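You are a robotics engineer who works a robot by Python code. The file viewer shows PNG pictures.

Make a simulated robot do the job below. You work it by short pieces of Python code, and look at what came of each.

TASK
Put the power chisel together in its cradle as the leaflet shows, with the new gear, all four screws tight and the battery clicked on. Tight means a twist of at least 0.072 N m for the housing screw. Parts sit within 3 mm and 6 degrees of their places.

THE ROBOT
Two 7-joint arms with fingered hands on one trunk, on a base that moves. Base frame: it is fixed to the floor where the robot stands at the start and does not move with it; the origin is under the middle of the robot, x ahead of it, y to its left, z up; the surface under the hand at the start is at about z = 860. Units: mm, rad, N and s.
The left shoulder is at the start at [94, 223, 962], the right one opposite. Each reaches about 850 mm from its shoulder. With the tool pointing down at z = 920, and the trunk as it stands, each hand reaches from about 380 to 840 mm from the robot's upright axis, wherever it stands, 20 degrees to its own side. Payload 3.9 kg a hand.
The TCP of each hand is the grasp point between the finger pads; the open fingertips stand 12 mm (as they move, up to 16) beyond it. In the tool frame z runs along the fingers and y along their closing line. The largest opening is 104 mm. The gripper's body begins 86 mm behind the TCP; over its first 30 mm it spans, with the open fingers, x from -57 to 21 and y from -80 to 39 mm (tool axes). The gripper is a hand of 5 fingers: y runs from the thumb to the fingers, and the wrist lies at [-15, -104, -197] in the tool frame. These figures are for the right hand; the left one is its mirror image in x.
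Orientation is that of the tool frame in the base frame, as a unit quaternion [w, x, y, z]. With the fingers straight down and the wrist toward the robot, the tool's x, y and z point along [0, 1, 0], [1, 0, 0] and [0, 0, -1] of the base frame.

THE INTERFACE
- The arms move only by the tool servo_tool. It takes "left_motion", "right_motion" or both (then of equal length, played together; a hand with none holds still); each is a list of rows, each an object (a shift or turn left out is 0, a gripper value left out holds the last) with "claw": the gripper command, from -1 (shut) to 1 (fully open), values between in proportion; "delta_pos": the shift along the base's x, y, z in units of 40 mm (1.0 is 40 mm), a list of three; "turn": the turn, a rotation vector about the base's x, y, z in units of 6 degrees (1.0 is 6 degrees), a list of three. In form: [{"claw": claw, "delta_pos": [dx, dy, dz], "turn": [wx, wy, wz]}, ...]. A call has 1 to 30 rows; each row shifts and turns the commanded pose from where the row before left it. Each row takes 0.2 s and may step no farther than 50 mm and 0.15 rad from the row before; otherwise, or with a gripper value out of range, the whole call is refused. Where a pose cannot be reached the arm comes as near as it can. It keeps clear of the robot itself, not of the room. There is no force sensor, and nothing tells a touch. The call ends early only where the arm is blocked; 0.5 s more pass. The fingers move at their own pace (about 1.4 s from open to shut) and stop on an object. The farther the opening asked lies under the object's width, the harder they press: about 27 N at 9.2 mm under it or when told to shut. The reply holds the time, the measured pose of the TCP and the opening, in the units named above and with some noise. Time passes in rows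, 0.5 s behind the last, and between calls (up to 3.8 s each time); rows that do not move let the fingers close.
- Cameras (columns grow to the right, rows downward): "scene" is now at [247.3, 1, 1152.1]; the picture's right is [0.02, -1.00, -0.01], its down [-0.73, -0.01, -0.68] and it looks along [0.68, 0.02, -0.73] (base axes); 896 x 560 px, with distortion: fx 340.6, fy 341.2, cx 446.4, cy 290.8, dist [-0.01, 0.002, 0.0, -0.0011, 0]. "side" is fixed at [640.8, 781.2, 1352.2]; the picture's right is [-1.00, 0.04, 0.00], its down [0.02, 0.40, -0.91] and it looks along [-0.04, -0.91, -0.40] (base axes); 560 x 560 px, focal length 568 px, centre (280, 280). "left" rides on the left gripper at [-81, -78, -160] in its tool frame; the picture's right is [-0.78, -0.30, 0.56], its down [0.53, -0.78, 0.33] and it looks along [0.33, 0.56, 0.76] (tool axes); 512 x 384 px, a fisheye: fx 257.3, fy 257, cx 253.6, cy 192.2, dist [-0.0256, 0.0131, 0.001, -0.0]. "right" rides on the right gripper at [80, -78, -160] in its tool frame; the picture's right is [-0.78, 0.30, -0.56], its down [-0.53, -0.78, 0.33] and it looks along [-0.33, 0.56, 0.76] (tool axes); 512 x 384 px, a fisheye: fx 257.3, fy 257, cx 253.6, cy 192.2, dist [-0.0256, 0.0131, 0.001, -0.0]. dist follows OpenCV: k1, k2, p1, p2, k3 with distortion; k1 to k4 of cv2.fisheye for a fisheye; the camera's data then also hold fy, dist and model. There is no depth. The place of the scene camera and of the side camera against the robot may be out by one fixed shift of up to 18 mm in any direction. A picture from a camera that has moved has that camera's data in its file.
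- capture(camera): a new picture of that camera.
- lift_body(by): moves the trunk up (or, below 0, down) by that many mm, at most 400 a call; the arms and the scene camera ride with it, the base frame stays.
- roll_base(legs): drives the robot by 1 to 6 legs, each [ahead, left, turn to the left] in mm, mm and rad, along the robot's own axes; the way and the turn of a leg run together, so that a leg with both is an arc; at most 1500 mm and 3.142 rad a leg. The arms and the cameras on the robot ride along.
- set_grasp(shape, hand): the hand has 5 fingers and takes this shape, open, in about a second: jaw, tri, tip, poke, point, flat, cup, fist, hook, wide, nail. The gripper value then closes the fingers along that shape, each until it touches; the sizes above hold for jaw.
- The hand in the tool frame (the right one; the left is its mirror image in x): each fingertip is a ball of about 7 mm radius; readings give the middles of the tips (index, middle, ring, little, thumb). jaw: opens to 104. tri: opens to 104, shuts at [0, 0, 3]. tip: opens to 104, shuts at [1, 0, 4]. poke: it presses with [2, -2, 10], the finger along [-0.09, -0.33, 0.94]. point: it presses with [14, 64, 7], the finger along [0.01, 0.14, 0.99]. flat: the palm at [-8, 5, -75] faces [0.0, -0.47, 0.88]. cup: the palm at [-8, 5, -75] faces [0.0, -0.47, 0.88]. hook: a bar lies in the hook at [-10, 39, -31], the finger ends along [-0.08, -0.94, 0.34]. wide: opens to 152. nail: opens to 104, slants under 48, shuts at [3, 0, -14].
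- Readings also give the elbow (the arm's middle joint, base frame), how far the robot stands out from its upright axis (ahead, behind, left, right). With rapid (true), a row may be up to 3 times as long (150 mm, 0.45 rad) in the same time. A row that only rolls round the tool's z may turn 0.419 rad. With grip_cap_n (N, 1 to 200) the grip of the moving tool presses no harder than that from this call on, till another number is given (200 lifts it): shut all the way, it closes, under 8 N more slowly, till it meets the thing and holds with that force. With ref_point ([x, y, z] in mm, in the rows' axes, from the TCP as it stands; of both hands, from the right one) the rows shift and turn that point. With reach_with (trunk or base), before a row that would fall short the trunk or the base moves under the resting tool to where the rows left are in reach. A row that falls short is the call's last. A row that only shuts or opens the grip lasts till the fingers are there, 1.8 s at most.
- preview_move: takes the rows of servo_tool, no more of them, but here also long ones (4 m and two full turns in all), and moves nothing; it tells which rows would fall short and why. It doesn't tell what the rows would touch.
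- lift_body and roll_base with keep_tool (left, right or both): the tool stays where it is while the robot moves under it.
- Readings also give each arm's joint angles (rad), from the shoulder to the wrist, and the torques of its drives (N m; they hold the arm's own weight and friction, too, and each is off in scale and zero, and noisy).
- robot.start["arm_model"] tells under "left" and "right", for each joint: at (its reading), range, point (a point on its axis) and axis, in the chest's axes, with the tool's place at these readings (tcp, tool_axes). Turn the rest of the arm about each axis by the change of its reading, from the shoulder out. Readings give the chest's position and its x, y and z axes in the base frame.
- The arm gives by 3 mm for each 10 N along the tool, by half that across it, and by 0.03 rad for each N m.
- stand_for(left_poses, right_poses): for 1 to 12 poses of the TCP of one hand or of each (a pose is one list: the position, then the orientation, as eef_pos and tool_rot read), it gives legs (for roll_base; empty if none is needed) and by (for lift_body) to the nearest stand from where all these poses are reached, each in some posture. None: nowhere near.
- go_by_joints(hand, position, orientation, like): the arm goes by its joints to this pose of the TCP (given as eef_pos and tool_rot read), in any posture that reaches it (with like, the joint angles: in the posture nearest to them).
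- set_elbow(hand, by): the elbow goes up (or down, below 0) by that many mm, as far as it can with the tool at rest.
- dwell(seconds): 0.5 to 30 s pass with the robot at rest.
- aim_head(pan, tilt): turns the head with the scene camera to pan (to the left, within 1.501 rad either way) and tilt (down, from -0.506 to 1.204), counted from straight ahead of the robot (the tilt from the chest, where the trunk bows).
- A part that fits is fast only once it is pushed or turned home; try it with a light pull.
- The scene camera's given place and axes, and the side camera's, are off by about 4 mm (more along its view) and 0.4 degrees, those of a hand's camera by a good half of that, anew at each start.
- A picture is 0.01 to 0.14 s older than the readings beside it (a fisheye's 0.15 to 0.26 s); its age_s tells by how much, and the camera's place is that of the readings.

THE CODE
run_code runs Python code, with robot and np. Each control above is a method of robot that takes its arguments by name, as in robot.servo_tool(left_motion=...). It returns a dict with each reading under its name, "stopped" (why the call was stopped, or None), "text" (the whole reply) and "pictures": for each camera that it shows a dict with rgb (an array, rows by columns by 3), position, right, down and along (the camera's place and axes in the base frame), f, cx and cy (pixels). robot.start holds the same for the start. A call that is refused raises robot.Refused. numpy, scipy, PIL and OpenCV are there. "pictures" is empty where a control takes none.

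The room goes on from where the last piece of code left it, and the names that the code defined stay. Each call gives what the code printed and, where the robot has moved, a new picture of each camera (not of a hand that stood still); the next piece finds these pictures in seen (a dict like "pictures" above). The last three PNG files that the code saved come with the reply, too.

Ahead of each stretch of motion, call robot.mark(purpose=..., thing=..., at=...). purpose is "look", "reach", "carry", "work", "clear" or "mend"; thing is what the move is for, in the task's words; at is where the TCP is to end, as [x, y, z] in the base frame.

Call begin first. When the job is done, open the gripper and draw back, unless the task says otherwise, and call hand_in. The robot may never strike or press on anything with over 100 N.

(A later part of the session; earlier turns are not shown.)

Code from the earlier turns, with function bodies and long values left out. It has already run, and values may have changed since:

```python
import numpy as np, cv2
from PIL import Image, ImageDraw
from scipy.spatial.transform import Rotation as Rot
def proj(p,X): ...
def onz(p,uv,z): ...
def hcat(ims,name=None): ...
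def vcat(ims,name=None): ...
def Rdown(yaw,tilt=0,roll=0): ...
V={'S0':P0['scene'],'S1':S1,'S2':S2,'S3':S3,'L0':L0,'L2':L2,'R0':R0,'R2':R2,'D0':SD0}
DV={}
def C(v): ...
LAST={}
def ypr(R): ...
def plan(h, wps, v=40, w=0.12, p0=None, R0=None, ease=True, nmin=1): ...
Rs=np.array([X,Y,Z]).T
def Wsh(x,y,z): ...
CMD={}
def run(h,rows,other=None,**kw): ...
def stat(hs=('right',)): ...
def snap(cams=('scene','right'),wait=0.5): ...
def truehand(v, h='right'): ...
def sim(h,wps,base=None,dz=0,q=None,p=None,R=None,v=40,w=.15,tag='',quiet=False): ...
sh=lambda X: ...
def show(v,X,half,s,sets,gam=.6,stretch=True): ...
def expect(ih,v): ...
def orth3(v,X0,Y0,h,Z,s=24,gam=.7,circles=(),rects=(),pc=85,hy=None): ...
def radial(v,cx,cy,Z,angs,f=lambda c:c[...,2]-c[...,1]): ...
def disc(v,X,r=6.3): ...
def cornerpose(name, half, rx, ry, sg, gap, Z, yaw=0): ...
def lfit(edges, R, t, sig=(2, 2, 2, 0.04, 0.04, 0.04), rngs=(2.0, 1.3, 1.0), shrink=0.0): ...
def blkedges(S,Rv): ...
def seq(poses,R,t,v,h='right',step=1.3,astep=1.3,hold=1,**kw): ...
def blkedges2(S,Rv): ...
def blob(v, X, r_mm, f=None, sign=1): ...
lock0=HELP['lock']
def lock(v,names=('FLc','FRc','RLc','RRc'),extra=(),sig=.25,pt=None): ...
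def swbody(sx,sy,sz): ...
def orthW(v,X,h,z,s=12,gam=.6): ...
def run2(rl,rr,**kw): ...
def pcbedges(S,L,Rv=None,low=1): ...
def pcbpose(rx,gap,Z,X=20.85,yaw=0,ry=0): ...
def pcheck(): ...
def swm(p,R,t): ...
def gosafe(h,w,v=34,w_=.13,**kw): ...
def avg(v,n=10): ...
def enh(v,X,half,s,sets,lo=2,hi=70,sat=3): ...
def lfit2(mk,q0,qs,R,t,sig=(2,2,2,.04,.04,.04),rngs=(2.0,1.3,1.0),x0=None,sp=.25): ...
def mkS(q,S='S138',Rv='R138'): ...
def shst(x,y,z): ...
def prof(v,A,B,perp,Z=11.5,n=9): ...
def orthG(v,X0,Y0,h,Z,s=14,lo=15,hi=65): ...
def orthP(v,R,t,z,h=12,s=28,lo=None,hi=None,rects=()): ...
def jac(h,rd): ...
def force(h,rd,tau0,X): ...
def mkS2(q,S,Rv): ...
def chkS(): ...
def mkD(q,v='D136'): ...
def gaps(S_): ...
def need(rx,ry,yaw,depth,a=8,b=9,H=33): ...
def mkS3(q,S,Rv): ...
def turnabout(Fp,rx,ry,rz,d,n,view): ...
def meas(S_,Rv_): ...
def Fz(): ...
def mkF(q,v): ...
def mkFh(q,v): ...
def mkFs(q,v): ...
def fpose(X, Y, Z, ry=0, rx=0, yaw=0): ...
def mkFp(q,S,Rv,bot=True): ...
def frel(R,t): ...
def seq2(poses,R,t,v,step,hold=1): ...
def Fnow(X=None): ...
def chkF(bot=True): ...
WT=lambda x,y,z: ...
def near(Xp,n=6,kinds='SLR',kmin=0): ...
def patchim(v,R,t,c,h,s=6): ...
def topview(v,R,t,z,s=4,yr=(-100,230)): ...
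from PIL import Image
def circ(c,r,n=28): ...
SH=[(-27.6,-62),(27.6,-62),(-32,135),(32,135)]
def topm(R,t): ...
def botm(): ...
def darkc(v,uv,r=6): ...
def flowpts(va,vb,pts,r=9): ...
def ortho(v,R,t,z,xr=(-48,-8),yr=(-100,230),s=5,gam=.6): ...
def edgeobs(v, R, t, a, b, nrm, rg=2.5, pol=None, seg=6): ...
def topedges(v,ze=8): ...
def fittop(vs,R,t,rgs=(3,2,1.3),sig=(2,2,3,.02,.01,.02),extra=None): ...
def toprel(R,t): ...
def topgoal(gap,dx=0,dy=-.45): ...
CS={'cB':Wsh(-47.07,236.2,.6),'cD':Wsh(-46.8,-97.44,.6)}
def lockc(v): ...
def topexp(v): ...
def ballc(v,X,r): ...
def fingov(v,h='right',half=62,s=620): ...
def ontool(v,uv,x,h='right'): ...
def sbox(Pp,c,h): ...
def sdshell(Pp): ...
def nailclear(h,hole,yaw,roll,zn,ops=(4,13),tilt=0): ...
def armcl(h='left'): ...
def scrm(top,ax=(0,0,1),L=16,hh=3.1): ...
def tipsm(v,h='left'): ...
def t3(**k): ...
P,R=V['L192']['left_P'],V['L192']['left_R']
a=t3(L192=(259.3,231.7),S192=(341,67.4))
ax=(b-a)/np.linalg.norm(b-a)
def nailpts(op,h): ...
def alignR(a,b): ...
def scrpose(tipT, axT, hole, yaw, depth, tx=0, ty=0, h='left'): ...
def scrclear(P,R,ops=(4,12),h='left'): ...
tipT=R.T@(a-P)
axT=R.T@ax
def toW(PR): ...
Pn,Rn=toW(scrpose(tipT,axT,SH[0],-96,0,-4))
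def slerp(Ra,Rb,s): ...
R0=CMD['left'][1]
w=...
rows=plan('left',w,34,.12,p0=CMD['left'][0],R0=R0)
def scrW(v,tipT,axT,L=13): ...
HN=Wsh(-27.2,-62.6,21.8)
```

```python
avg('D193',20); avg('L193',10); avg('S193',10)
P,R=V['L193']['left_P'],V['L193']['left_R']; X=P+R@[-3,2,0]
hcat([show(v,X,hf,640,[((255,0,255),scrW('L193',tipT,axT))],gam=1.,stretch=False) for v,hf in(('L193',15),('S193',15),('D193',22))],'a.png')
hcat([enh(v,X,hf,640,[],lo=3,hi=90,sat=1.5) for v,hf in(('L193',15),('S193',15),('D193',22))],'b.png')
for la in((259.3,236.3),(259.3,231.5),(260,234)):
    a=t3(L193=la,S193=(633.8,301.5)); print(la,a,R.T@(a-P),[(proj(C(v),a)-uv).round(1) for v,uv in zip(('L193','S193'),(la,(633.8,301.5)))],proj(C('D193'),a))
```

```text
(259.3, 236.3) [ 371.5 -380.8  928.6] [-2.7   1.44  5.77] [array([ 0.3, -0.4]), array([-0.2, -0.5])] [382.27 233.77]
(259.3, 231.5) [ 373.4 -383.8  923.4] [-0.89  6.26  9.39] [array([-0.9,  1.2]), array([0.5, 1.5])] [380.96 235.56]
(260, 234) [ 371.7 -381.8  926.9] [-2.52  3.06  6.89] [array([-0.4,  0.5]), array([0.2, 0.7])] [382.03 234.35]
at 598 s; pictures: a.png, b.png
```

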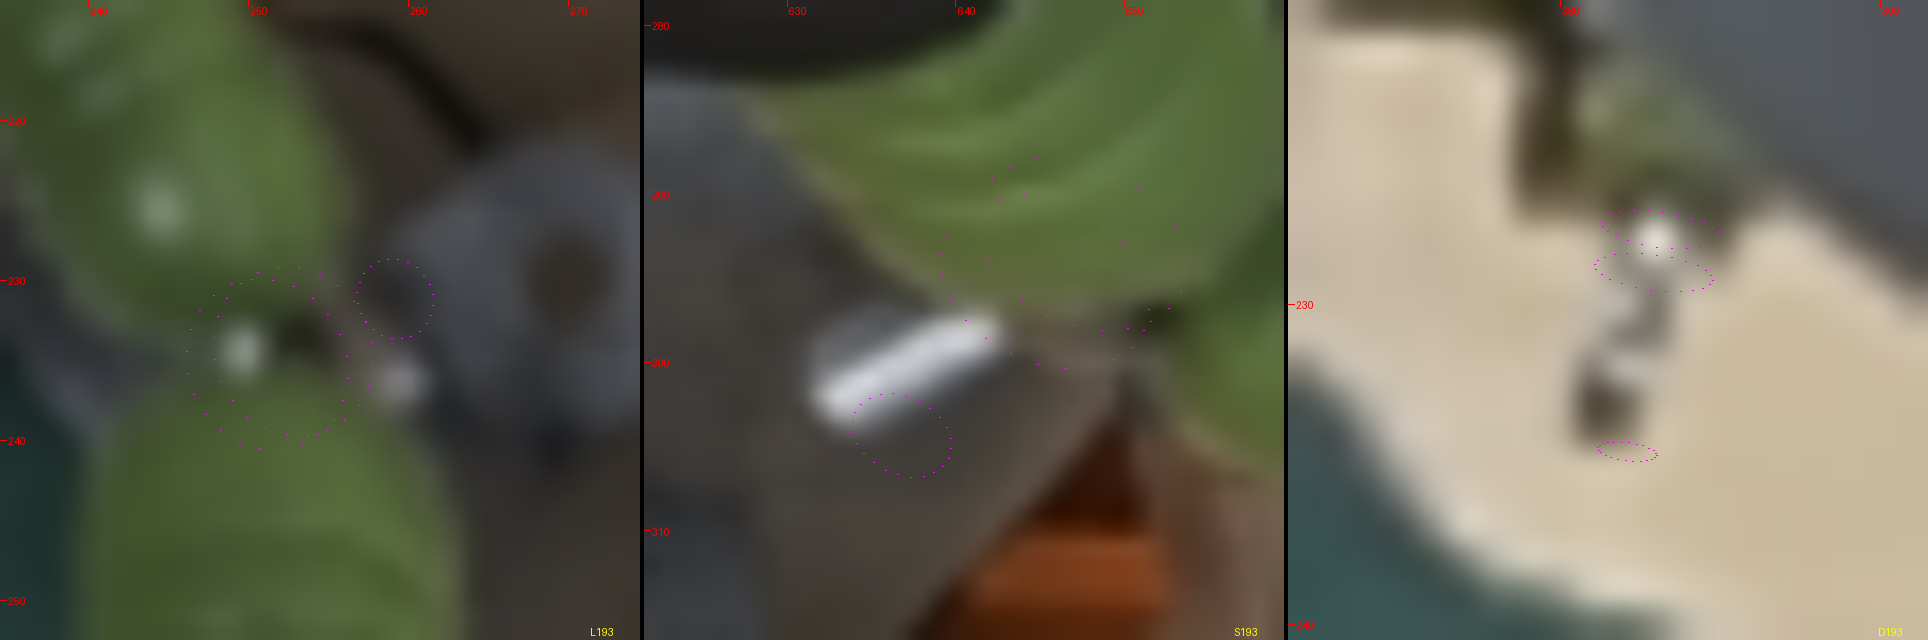

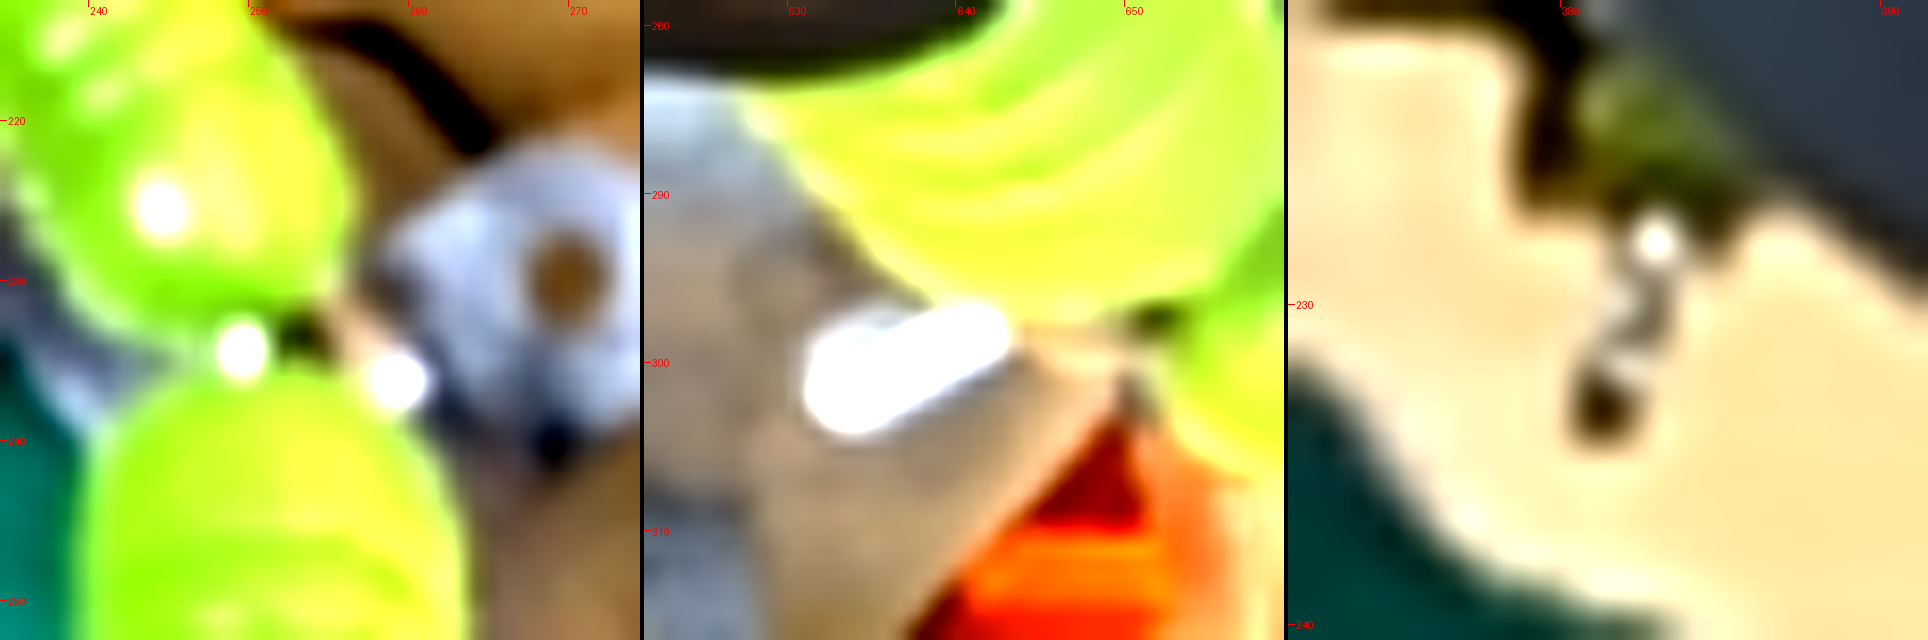

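```python
hc=np.array([-2.9,-.8,-6.8]); tipT=np.array([-2.5,1.9,6.6]); axT=(hc-tipT)/np.linalg.norm(hc-tipT); print(axT)
hcat([show(v,X,hf,640,[((255,0,255),scrW('L193',tipT,axT,L=12))],gam=.8,stretch=False) for v,hf in(('L193',15),('S193',15),('D193',22))],'a.png')
for hole in SH:
    sg=np.sign(hole[0])
    for tx in(0,5,10):
      for ty in(0,-5) if hole[1]<0 else (0,-5,5):
        c=sorted([(scrclear(*scrpose(tipT,axT,hole,yw,3.5,sg*tx,ty),ops=(2,10)),yw) for yw in range(-150,-29,3)],reverse=True); print(hole,tx,ty,c[:3])
```

```text
[-0.03 -0.2  -0.98]
(-27.6, -62) 0 0 [((-2.4, 'm1.2'), -81), ((-2.6, 't0.8'), -84), ((-2.8, 'm1.0'), -78)]
(-27.6, -62) 0 -5 [((-1.2, 't0.7'), -90), ((-1.3, 'm1.3'), -87), ((-1.7, 't0.7'), -93)]
(-27.6, -62) 5 0 [((-0.8, 't0.8'), -81), ((-1.2, 'm1.0'), -78), ((-1.6, 't0.8'), -84)]
(-27.6, -62) 5 -5 [((0.5, 'm1.2'), -87), ((0.1, 't0.7'), -90), ((-0.4, 't0.7'), -93)]
(-27.6, -62) 10 0 [((0.4, 't0.8'), -81), ((0.4, 'm1.0'), -78), ((-0.2, 'm1.0'), -75)]
(-27.6, -62) 10 -5 [((1.8, 't0.8'), -87), ((1.7, 'm1.2'), -84), ((1.2, 't0.8'), -90)]
(27.6, -62) 0 0 [((-0.5, 'i0.7'), -105), ((-0.6, 't0.8'), -102), ((-1.4, 't0.8'), -99)]
(27.6, -62) 0 -5 [((1.4, 't0.7'), -99), ((0.9, 'i0.7'), -102), ((0.6, 't0.7'), -96)]
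(27.6, -62) 5 0 [((1.0, 'i0.7'), -105), ((0.6, 't0.8'), -102), ((-0.1, 'i0.8'), -108)]
(27.6, -62) 5 -5 [((2.6, 't0.8'), -99), ((2.4, 'i0.7'), -102), ((1.8, 't0.8'), -96)]
(27.6, -62) 10 0 [((2.5, 'i0.5'), -105), ((2.0, 't0.8'), -102), ((1.4, 'i0.5'), -108)]
(27.6, -62) 10 -5 [((3.9, 'i0.3'), -102), ((3.8, 't0.8'), -99), ((2.9, 't0.8'), -96)]
(-32, 135) 0 0 [((-5.4, 'm1.0'), -84), ((-5.4, 'm1.0'), -87), ((-5.4, 'm1.0'), -90)]
(-32, 135) 0 -5 [((-4.2, 'm1.0'), -108), ((-4.6, 't0.5'), -111), ((-4.9, 't0.5'), -114)]
(-32, 135) 0 5 [((-4.3, 'r1.2'), -84), ((-4.7, 't0.7'), -87), ((-5.4, 'r1.0'), -81)]
(-32, 135) 5 0 [((-3.9, 'm1.0'), -81), ((-4.0, 'm1.0'), -84), ((-4.2, 'm1.0'), -87)]
(-32, 135) 5 -5 [((-2.5, 't0.5'), -108), ((-2.8, 't0.5'), -111), ((-3.1, 't0.5'), -114)]
(-32, 135) 5 5 [((-2.4, 'r1.0'), -84), ((-2.8, 't0.7'), -87), ((-3.3, 'r1.0'), -81)]
(-32, 135) 10 0 [((-2.3, 'm1.0'), -96), ((-2.7, 'm1.0'), -81), ((-2.8, 'm1.0'), -93)]
(-32, 135) 10 -5 [((-1.1, 't0.7'), -111), ((-1.4, 't1.0'), -108), ((-1.4, 't0.5'), -114)]
(-32, 135) 10 5 [((-0.6, 'm1.0'), -84), ((-0.8, 't0.7'), -87), ((-1.0, 'r1.0'), -81)]
(32, 135) 0 0 [((-3.2, 't1.0'), -90), ((-4.3, 'i1.3'), -93), ((-4.8, 't1.0'), -87)]
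(32, 135) 0 -5 [((-2.2, 't1.0'), -87), ((-2.6, 'i1.5'), -90), ((-2.9, 't1.0'), -84)]
(32, 135) 0 5 [((-4.1, 't0.7'), -93), ((-5.2, 't0.7'), -90), ((-5.6, 'i1.2'), -96)]
(32, 135) 5 0 [((-1.3, 't0.7'), -90), ((-2.1, 't0.7'), -87), ((-2.3, 'i1.3'), -93)]
(32, 135) 5 -5 [((-0.1, 't1.0'), -87), ((-0.6, 'i1.0'), -90), ((-1.2, 't1.0'), -84)]
(32, 135) 5 5 [((-2.1, 't0.7'), -93), ((-3.2, 't0.7'), -90), ((-3.7, 'i1.2'), -96)]
(32, 135) 10 0 [((0.5, 't0.7'), -90), ((-0.4, 't0.7'), -87), ((-0.5, 'i1.0'), -93)]
(32, 135) 10 -5 [((1.9, 't0.7'), -87), ((1.1, 't1.0'), -84), ((0.8, 'i1.0'), -90)]
(32, 135) 10 5 [((-0.1, 't0.7'), -93), ((-1.2, 't0.7'), -90), ((-1.7, 'i1.2'), -96)]
at 598 s; pictures: a.png
```

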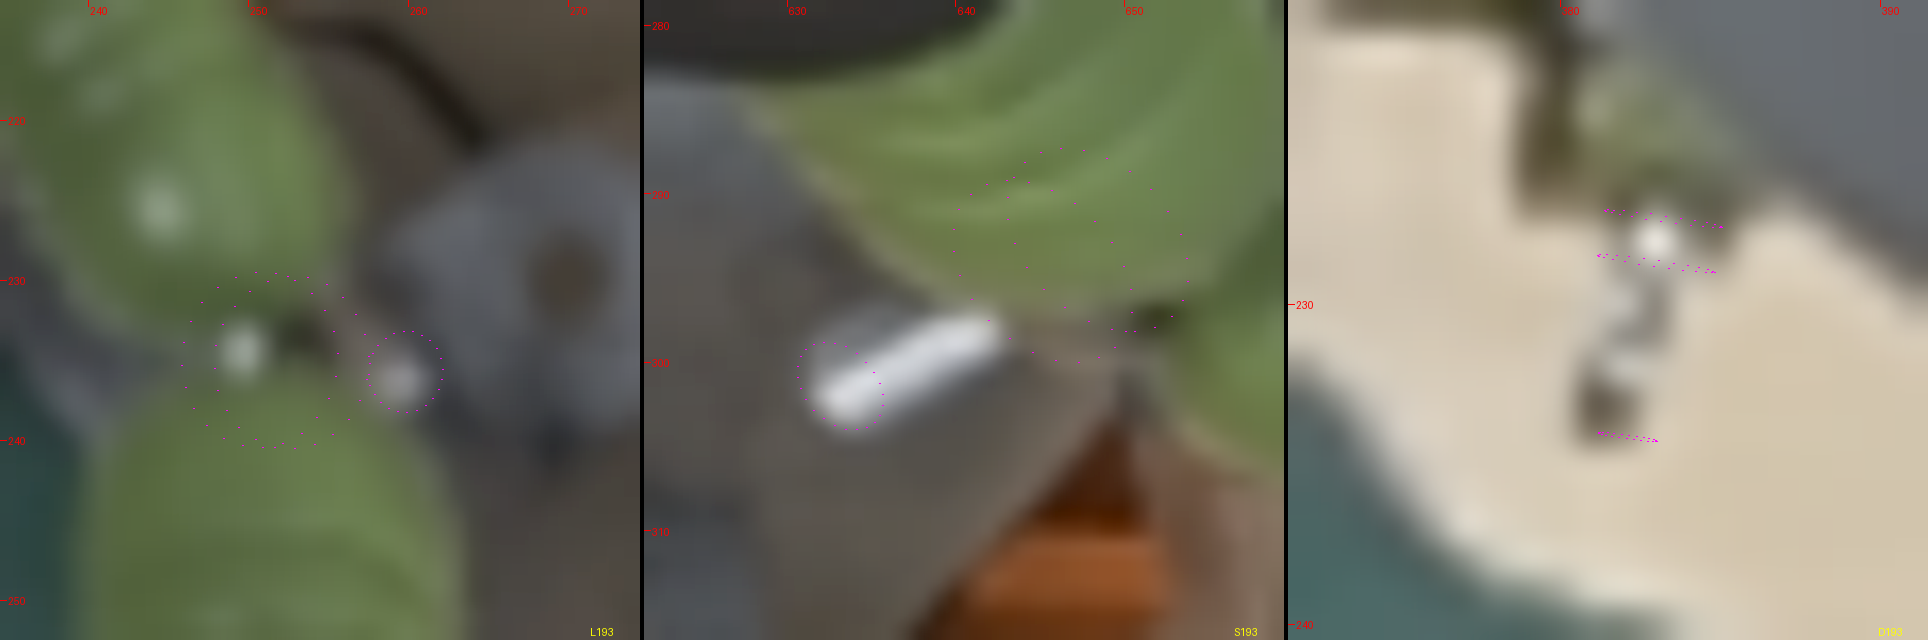

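```python
HOLE={'NN':(-27.1,-62.7),'NF':(27.9,-62.7),'RN':(-31.6,134.6),'RF':(32.3,134.6)}
Pn,Rn=toW(scrpose(tipT,axT,HOLE['NN'],-87,-6,-10,-4)); print(Pn,ypr(Rn),scrclear(*scrpose(tipT,axT,HOLE['NN'],-87,-6,-10,-4)))
mc=V['L193']['left_P']-CMD['left'][0]; R0=CMD['left'][1]
w=[(Pn-mc+[-2,0,10],slerp(R0,Rn,.85),None),(Pn-mc,Rn,None)]; sim('left',w)
gosafe('left',w,v=7,w_=.07); stat(['left'])
snap(('scene','left','side')); avg('L194',8); avg('S194',8); avg('D194',10)
HN=Wsh(*HOLE['NN'],21.8)
hcat([show(v,HN+[0,0,9],hf,640,[((255,0,255),scrW('L194',tipT,axT,L=12)),((255,255,0),[circ(HN,2.4)])],gam=.7) for v,hf in(('L194',20),('S194',20),('D194',28))],'b.png')
```

```text
[ 375.07 -381.66  912.91] [-85.87  14.65   8.8 ] (8.0, 'i0.0')
 rows 2 ikerr 0.000 margin (0.46, 2, 0) {} q [ 2.17  0.13 -1.34  1.83  1.71 -1.4   0.21] elbow [ 397.  -34. 1072.]
rows 6 err [-0.9  -2.59 -0.47] [-0.09  0.3   0.14] meas-cmd [-0.9  -2.59 -0.47] [-0.09  0.3   0.14]
left t 599.6 [ 373.87 -381.03  912.81] ypr [-85.81  14.58   8.48] open 1.6 q [ 2.2   0.12 -1.34  1.83  1.73 -1.39  0.22] m-c [-0.9  -2.59 -0.47]
views ['S194', 'L194', 'D194']
at 600 s; pictures: scene, left, side, b.png
```

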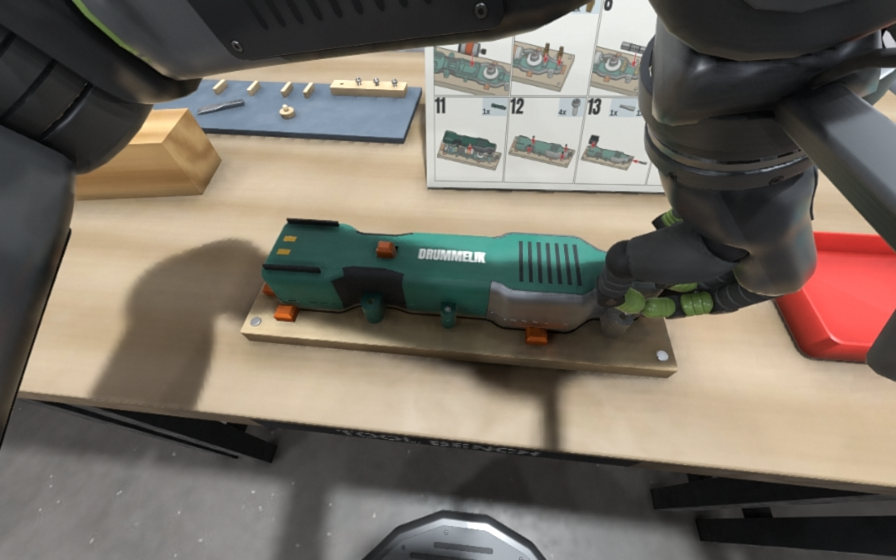

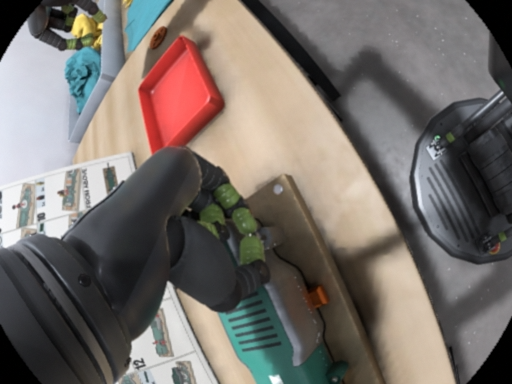

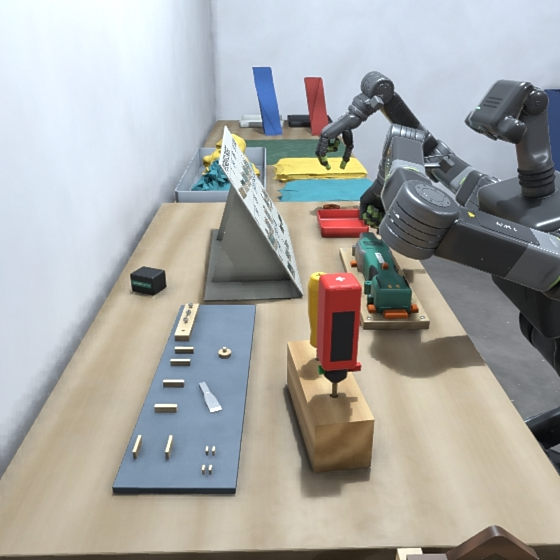

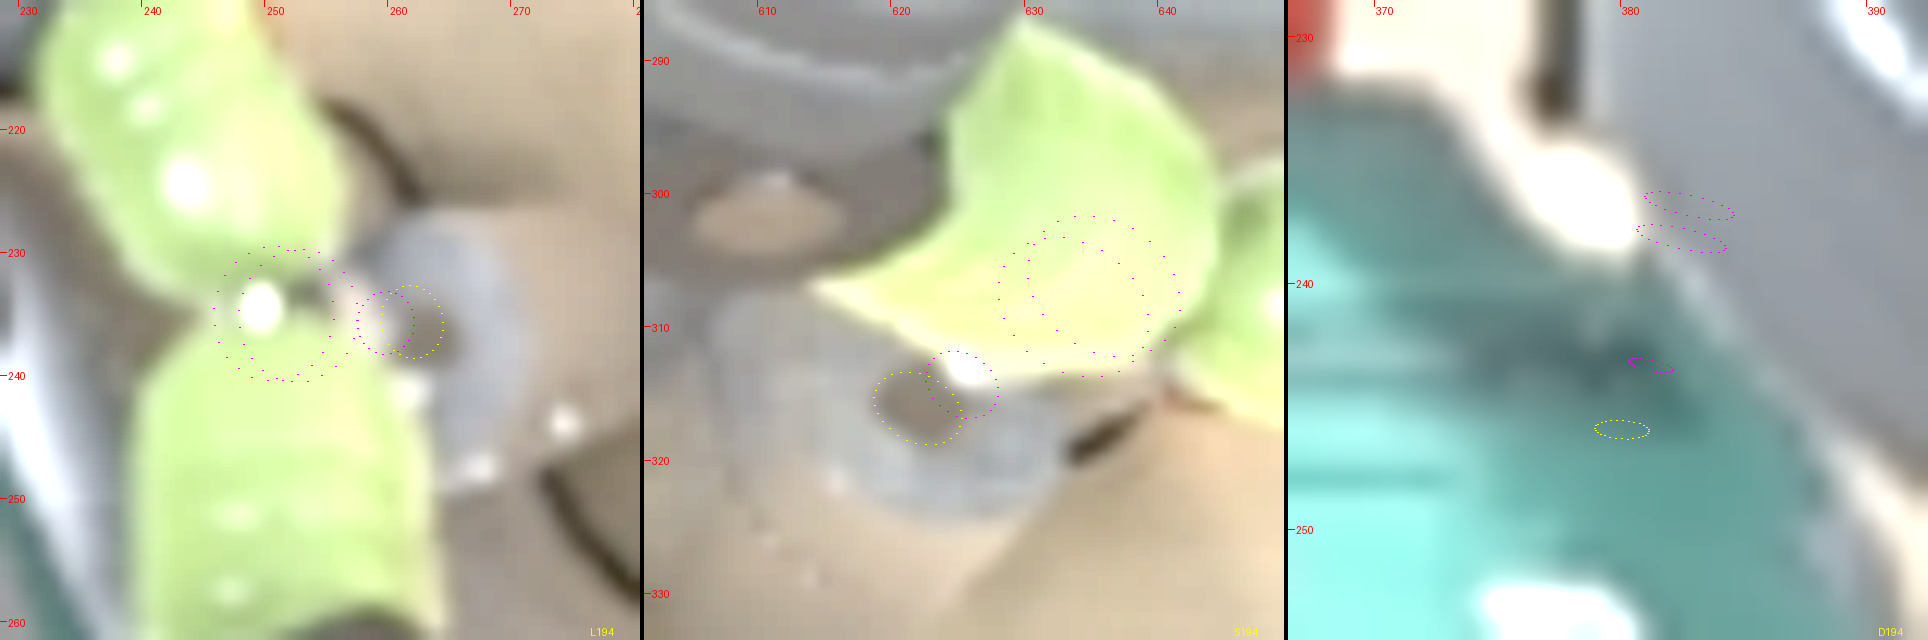

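```python
def lockh(v,hole,uv0=None,show_=True):
    DV.pop(v,None); X=Wsh(*hole,21.8); ex=[]
    if uv0 is not None: ex.append((X,np.array(uv0,float)))
    for n,Xc in CS.items():
        uv=blob(v,Xc,4)
        if uv is not None and np.linalg.norm(uv-proj(C(v),Xc))<4: ex.append((Xc,uv))
    lock0(v,names=(),extra=ex)
def tipnow(v,hole):
    P,R=truehand(v,'left'); t=sh(P+R@tipT); u=Rs.T@R@axT; hit=t-u*(t[2]-21.8)/u[2]
    print('tip rel hole',(t-[hole[0],hole[1],21.8]).round(2),'axis meets top at',(hit[:2]-hole).round(2),'slant',np.degrees(np.arctan(u[:2]/u[2])).round(1)); return t,u,hit
print(darkc('L193',(270,230),5),proj(C('L193'),HN),darkc('S193',(618,318),5),proj(C('S193'),HN))
lockh('L194',HOLE['NN'],(263.1,236.5)); tipnow('L194',HOLE['NN'])
hcat([enh(v,HN+[0,0,5],9,800,[((255,0,255),scrW('L194',tipT,axT,L=12)),((255,255,0),[circ(HN,2.4)])],lo=3,hi=85,sat=1.5) for v in('L194','S194')],'b.png')
```

```text
(array([269.51, 231.06]), np.float64(6.52639576220815)) [270.39 228.86] (array([618.86, 318.  ]), np.float64(6.117295643867631)) [618.47 318.26]
L194 2 holes; px before [-1.2 -0.8 -1.9 -1.2] after [ 0.3  0.1 -0.4 -0.2]
tip rel hole [-1.69 -0.77  7.02] axis meets top at [-0.48 -0.3 ] slant [-9.7 -3.8]
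at 600 s; pictures: b.png
```

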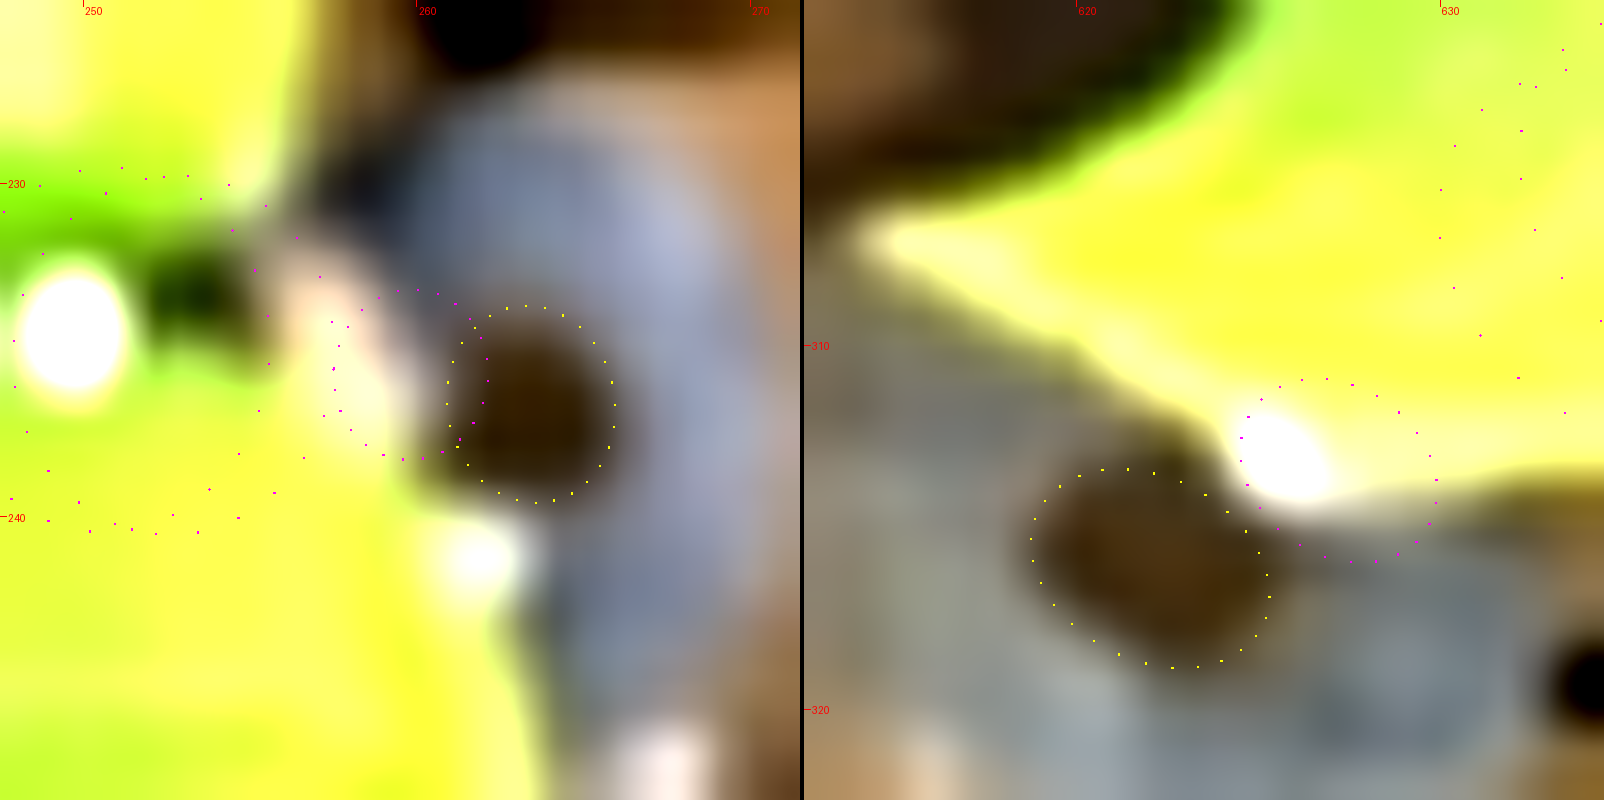

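```python
TL0=np.array(LAST['left_joint torques'])
run('left',[shst(.6,.15,-2.2)]*2+[shst(.4,.15,-1.8)]); stat(['left']); print(force('left',LAST,TL0,HN)[0])
snap(('scene','left')); avg('L195',8); avg('S195',8); print(force('left',LAST,TL0,HN)[0])
lockh('L195',HOLE['NN']); tipnow('L195',HOLE['NN'])
hcat([enh(v,HN+[0,0,5],14,800,[((255,0,255),scrW('L195',tipT,axT,L=12)),((255,255,0),[circ(HN,2.4),circ(HN,8,60)])],lo=3,hi=85,sat=1.5) for v in('L195','S195')],'b.png')
```

```text
left t 601.0 [ 374.54 -380.27  908.79] ypr [-85.88  14.58   8.53] open 1.9 q [ 2.19  0.13 -1.34  1.83  1.72 -1.39  0.22] m-c [-1.83 -2.25  1.71]
[-1.21  1.92  6.4 ]
views ['S195', 'L195']
[-0.19  1.8   5.26]
L195 1 holes; px before [-1.8  0.4] after [-0.  0.]
tip rel hole [-0.26 -1.16  2.36] axis meets top at [ 0.14 -1.  ] slant [-9.8 -3.8]
at 601 s; pictures: scene, left, side, b.png
```

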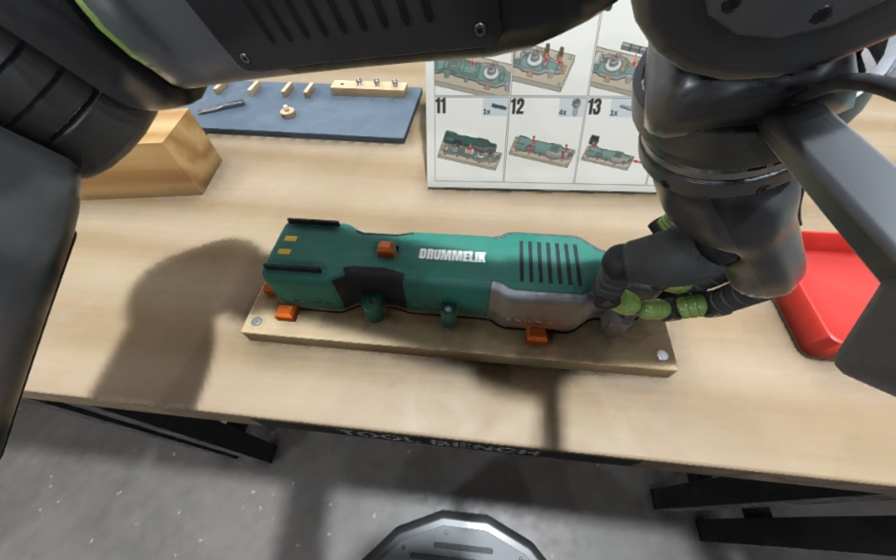

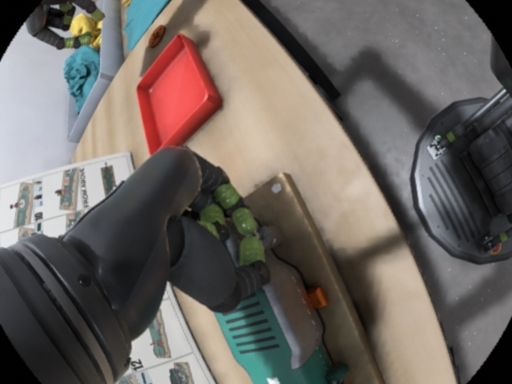

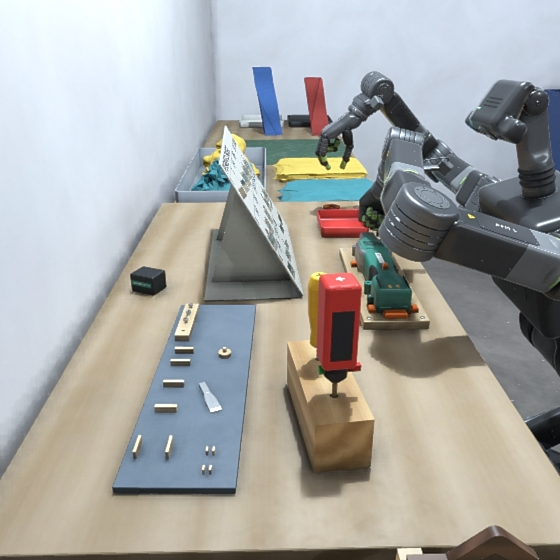

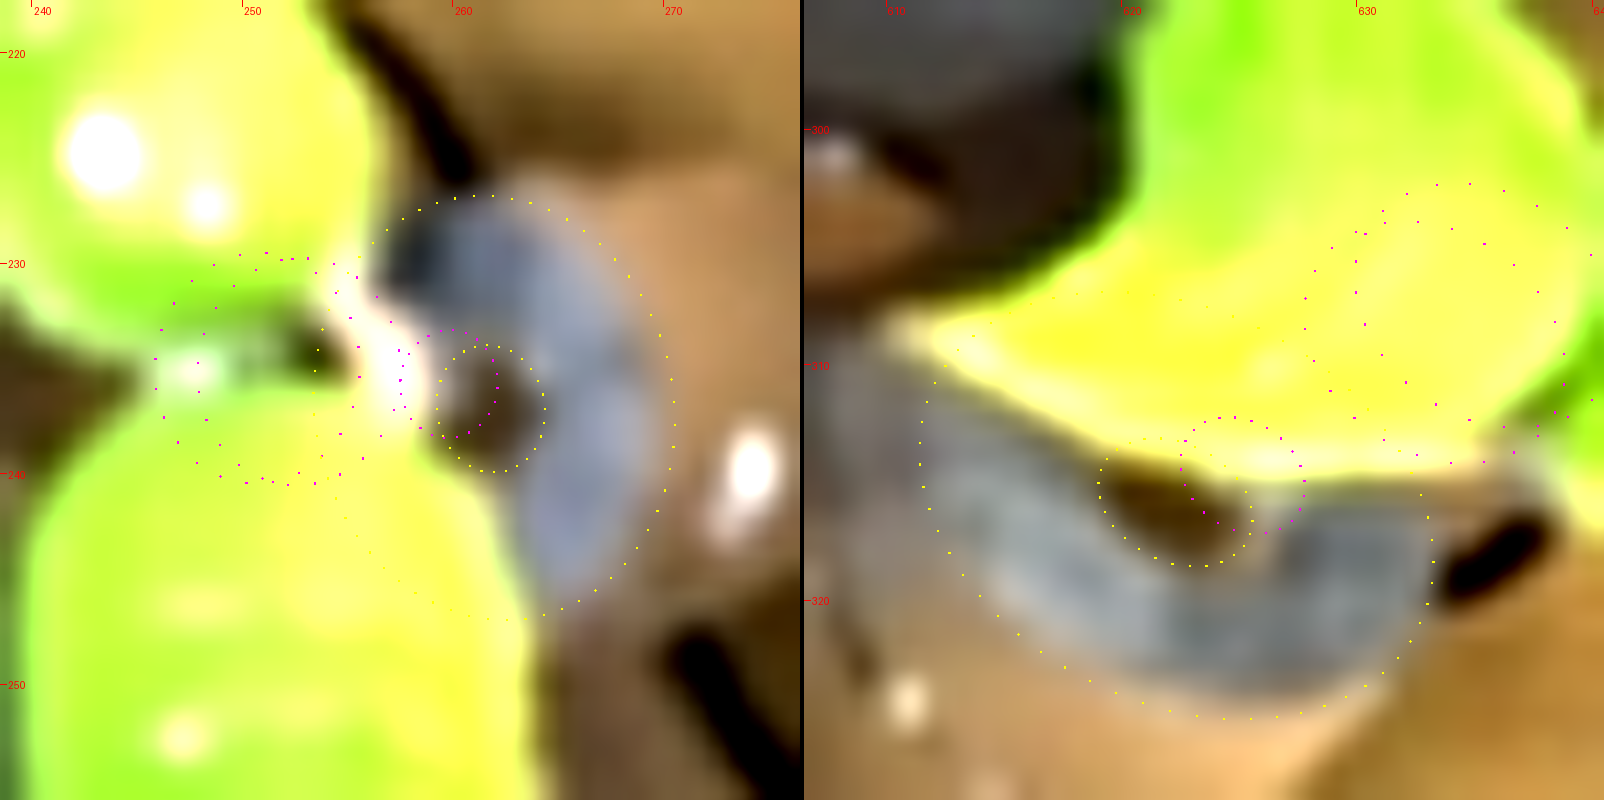

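```python
print(V['L194']['rd']['left_fingertips']); print(V['L195']['rd']['left_fingertips'])
P,R=truehand('L195','left'); Ps,Rsn=sh(P),Rs.T@R
Pp,Rr,nm=nailpts(2,'left'); d=sdshell(Ps+Pp@Rsn.T)-Rr; o=np.argsort(d)[:8]; print([(nm[k],round(d[k],1)) for k in o])
for nm_,X in(('tip',P+R@tipT),('tIP',P+R@[-3,-33,-16]),('mPIP',P+R@[10,24,-23]),('iDIP',P+R@[-4,24,-12])):
    print(nm_,sh(X),*force('left',V['L195']['rd'],TL0,X))
print(TL0,V['L195']['rd']['left_joint torques'])
def fingW(v,op=2):
    P,R=truehand(v,'left'); Pp,Rr,nm=nailpts(op,'left'); return [ballc(v,P+R@Pp[k],Rr[k]) for k in range(len(nm)) if nm[k][1:] in('0.0','1.0','2.0') and nm[k][0] in 'itmr']
hcat([show(v,HN+[0,0,20],55,900,[((255,0,255),fingW(v) if v[0]=='L' else fingW('L195'))],gam=.55) for v in('L195','S195')],'b.png')
```

```text
[[-4.3, 7.6, -12.6], [7.4, -2.9, -53.6], [25.3, -5.5, -62.3], [35.5, -7.4, -67.0], [-3.0, -10.8, -14.8]]
[[-3.9, 5.7, -14.5], [8.1, -2.9, -55.7], [24.1, -5.4, -61.6], [36.3, -7.1, -67.4], [-3.0, -10.8, -14.8]]
[('t0.8', np.float64(6.9)), ('t0.7', np.float64(7.1)), ('t1.0', np.float64(7.2)), ('t1.0', np.float64(7.2)), ('t0.0', np.float64(7.5)), ('m1.2', np.float64(7.6)), ('i0.0', np.float64(7.6)), ('t0.5', np.float64(7.7))]
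tip [-27.36 -63.86  24.16] [-0.19  1.85  5.25] [-0.07 -0.24  0.06 -0.02  0.   -0.01 -0.03]
tIP [-33.75 -36.09  54.44] [-0.11  1.41  5.35] [-0.06 -0.36  0.05 -0.05  0.01 -0.01 -0.03]
mPIP [-16.79 -92.19  48.78] [-0.38  2.69  4.99] [-0.09 -0.03  0.06  0.06 -0.01 -0.01 -0.01]
iDIP [-29.24 -90.07  36.23] [-0.12  2.49  5.08] [-0.12 -0.03  0.05 -0.02 -0.    0.   -0.02]
[14.62  2.77  6.58 -2.91 -0.24  0.4  -0.14] [13.05, 1.58, 5.08, -2.49, -0.2, 0.53, -0.15]
at 601 s; pictures: b.png
```

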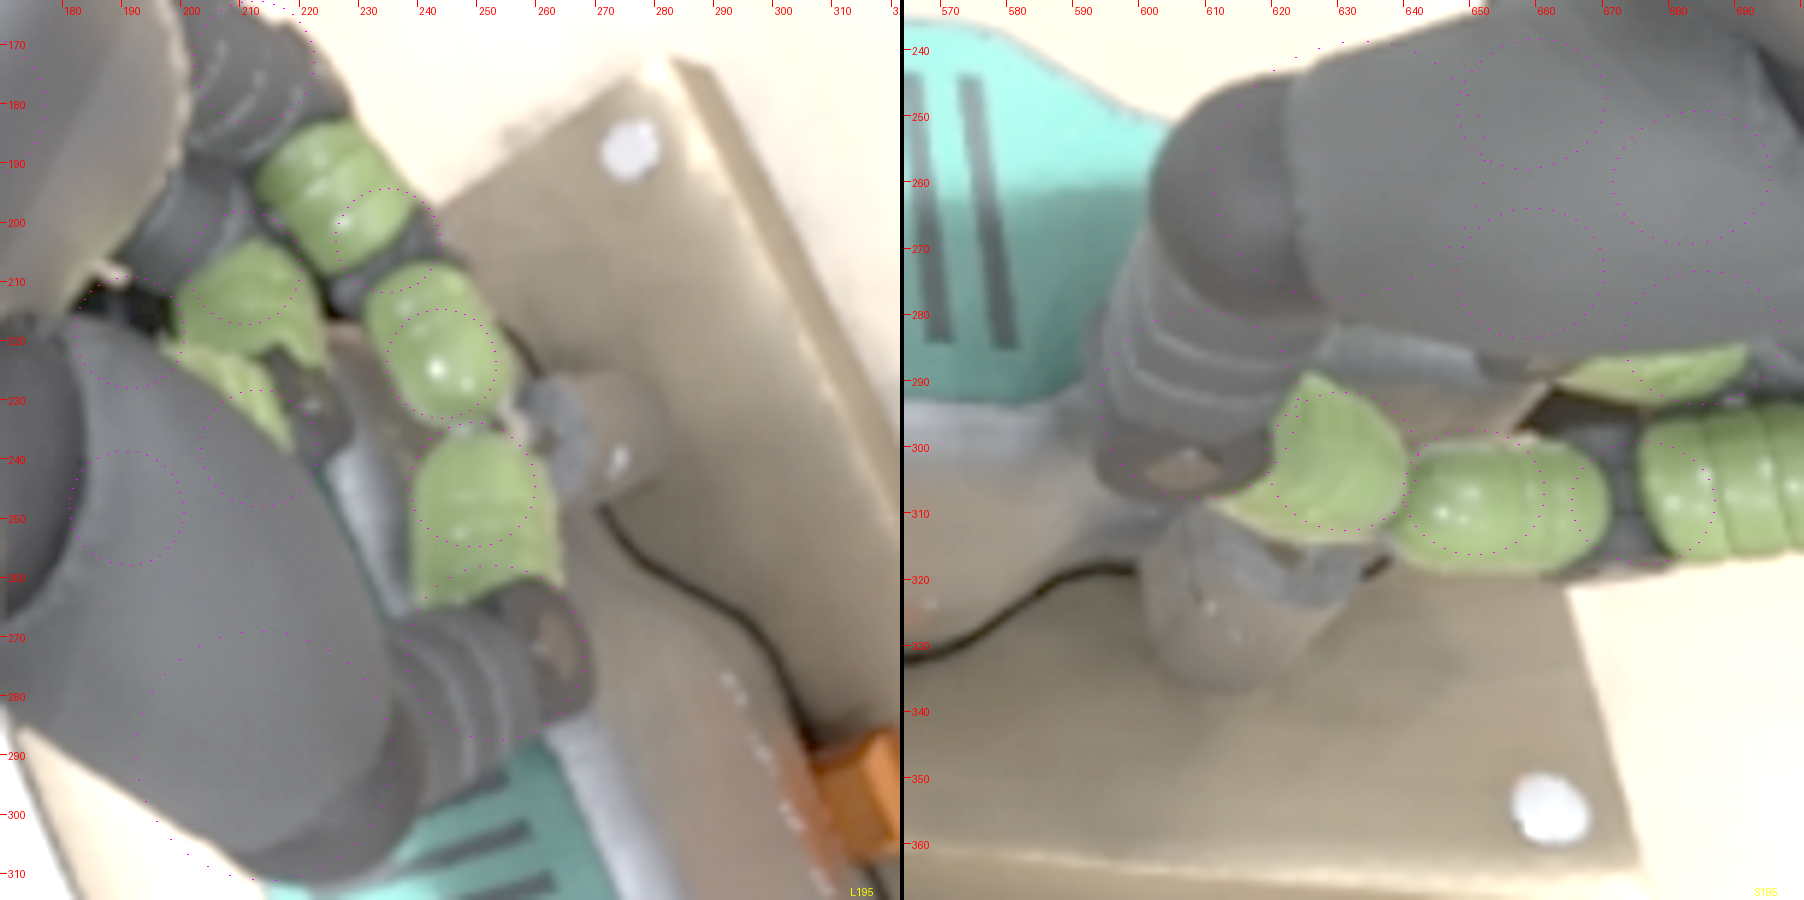

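```python
avg('L195',15); avg('S195',15)
P,R=truehand('L195','left')
for uv in((259,231),(260,233),(260,235.5)):
    X=onz(C('L195'),np.array(uv,float),HN[2]); print(uv,sh(X)-[*HOLE['NN'],21.8],'tool',R.T@(X-P),'S',proj(C('S195'),X))
def raw(v,c,r,s=480,lo=None,hi=None,g=.7):
    a=V[v].get('f32',V[v]['rgb'].astype(np.float32)); u0,v0=c[0]-r,c[1]-r; a=cv2.resize(a[v0:v0+2*r,u0:u0+2*r],(s,s),interpolation=cv2.INTER_CUBIC); k=s/(2*r)
    lo=np.percentile(a,1) if lo is None else lo; hi=np.percentile(a,90) if hi is None else hi; im=Image.fromarray((255*np.clip((a-lo)/(hi-lo),0,1)**g).astype(np.uint8)); d=ImageDraw.Draw(im)
    for x in range((u0//5+1)*5,u0+2*r,5): d.line([((x-u0+.5)*k,0),((x-u0+.5)*k,6)],fill=(255,0,0)); d.text(((x-u0+.5)*k+2,5),str(x),fill=(255,0,0))
    for y in range((v0//5+1)*5,v0+2*r,5): d.line([(0,(y-v0+.5)*k),(6,(y-v0+.5)*k)],fill=(255,0,0)); d.text((8,(y-v0+.5)*k-5),str(y),fill=(255,0,0))
    d.text((s-50,s-14),v,fill=(255,255,0)); return im
vcat([hcat([raw(v,(257,234),14) for v in('L192','L193','L194','L195')],'x.png'),hcat([raw('S186',(589,146),14),raw('S193',(638,301),14),raw('S194',(626,314),14),raw('S195',(626,315),14)],'x.png')],'a.png')
```

```text
(259, 231) [ 0.15 -5.26 -0.  ] tool [-2.64  6.48  7.84] S [629.33 316.21]
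(260, 233) [ 0.05 -3.46 -0.  ] tool [-2.65  4.73  8.3 ] S [626.92 316.14]
(260, 235.5) [ 0.99 -1.7  -0.  ] tool [-1.62  3.12  8.87] S [624.33 314.89]
at 601 s; pictures: x.png, a.png
```

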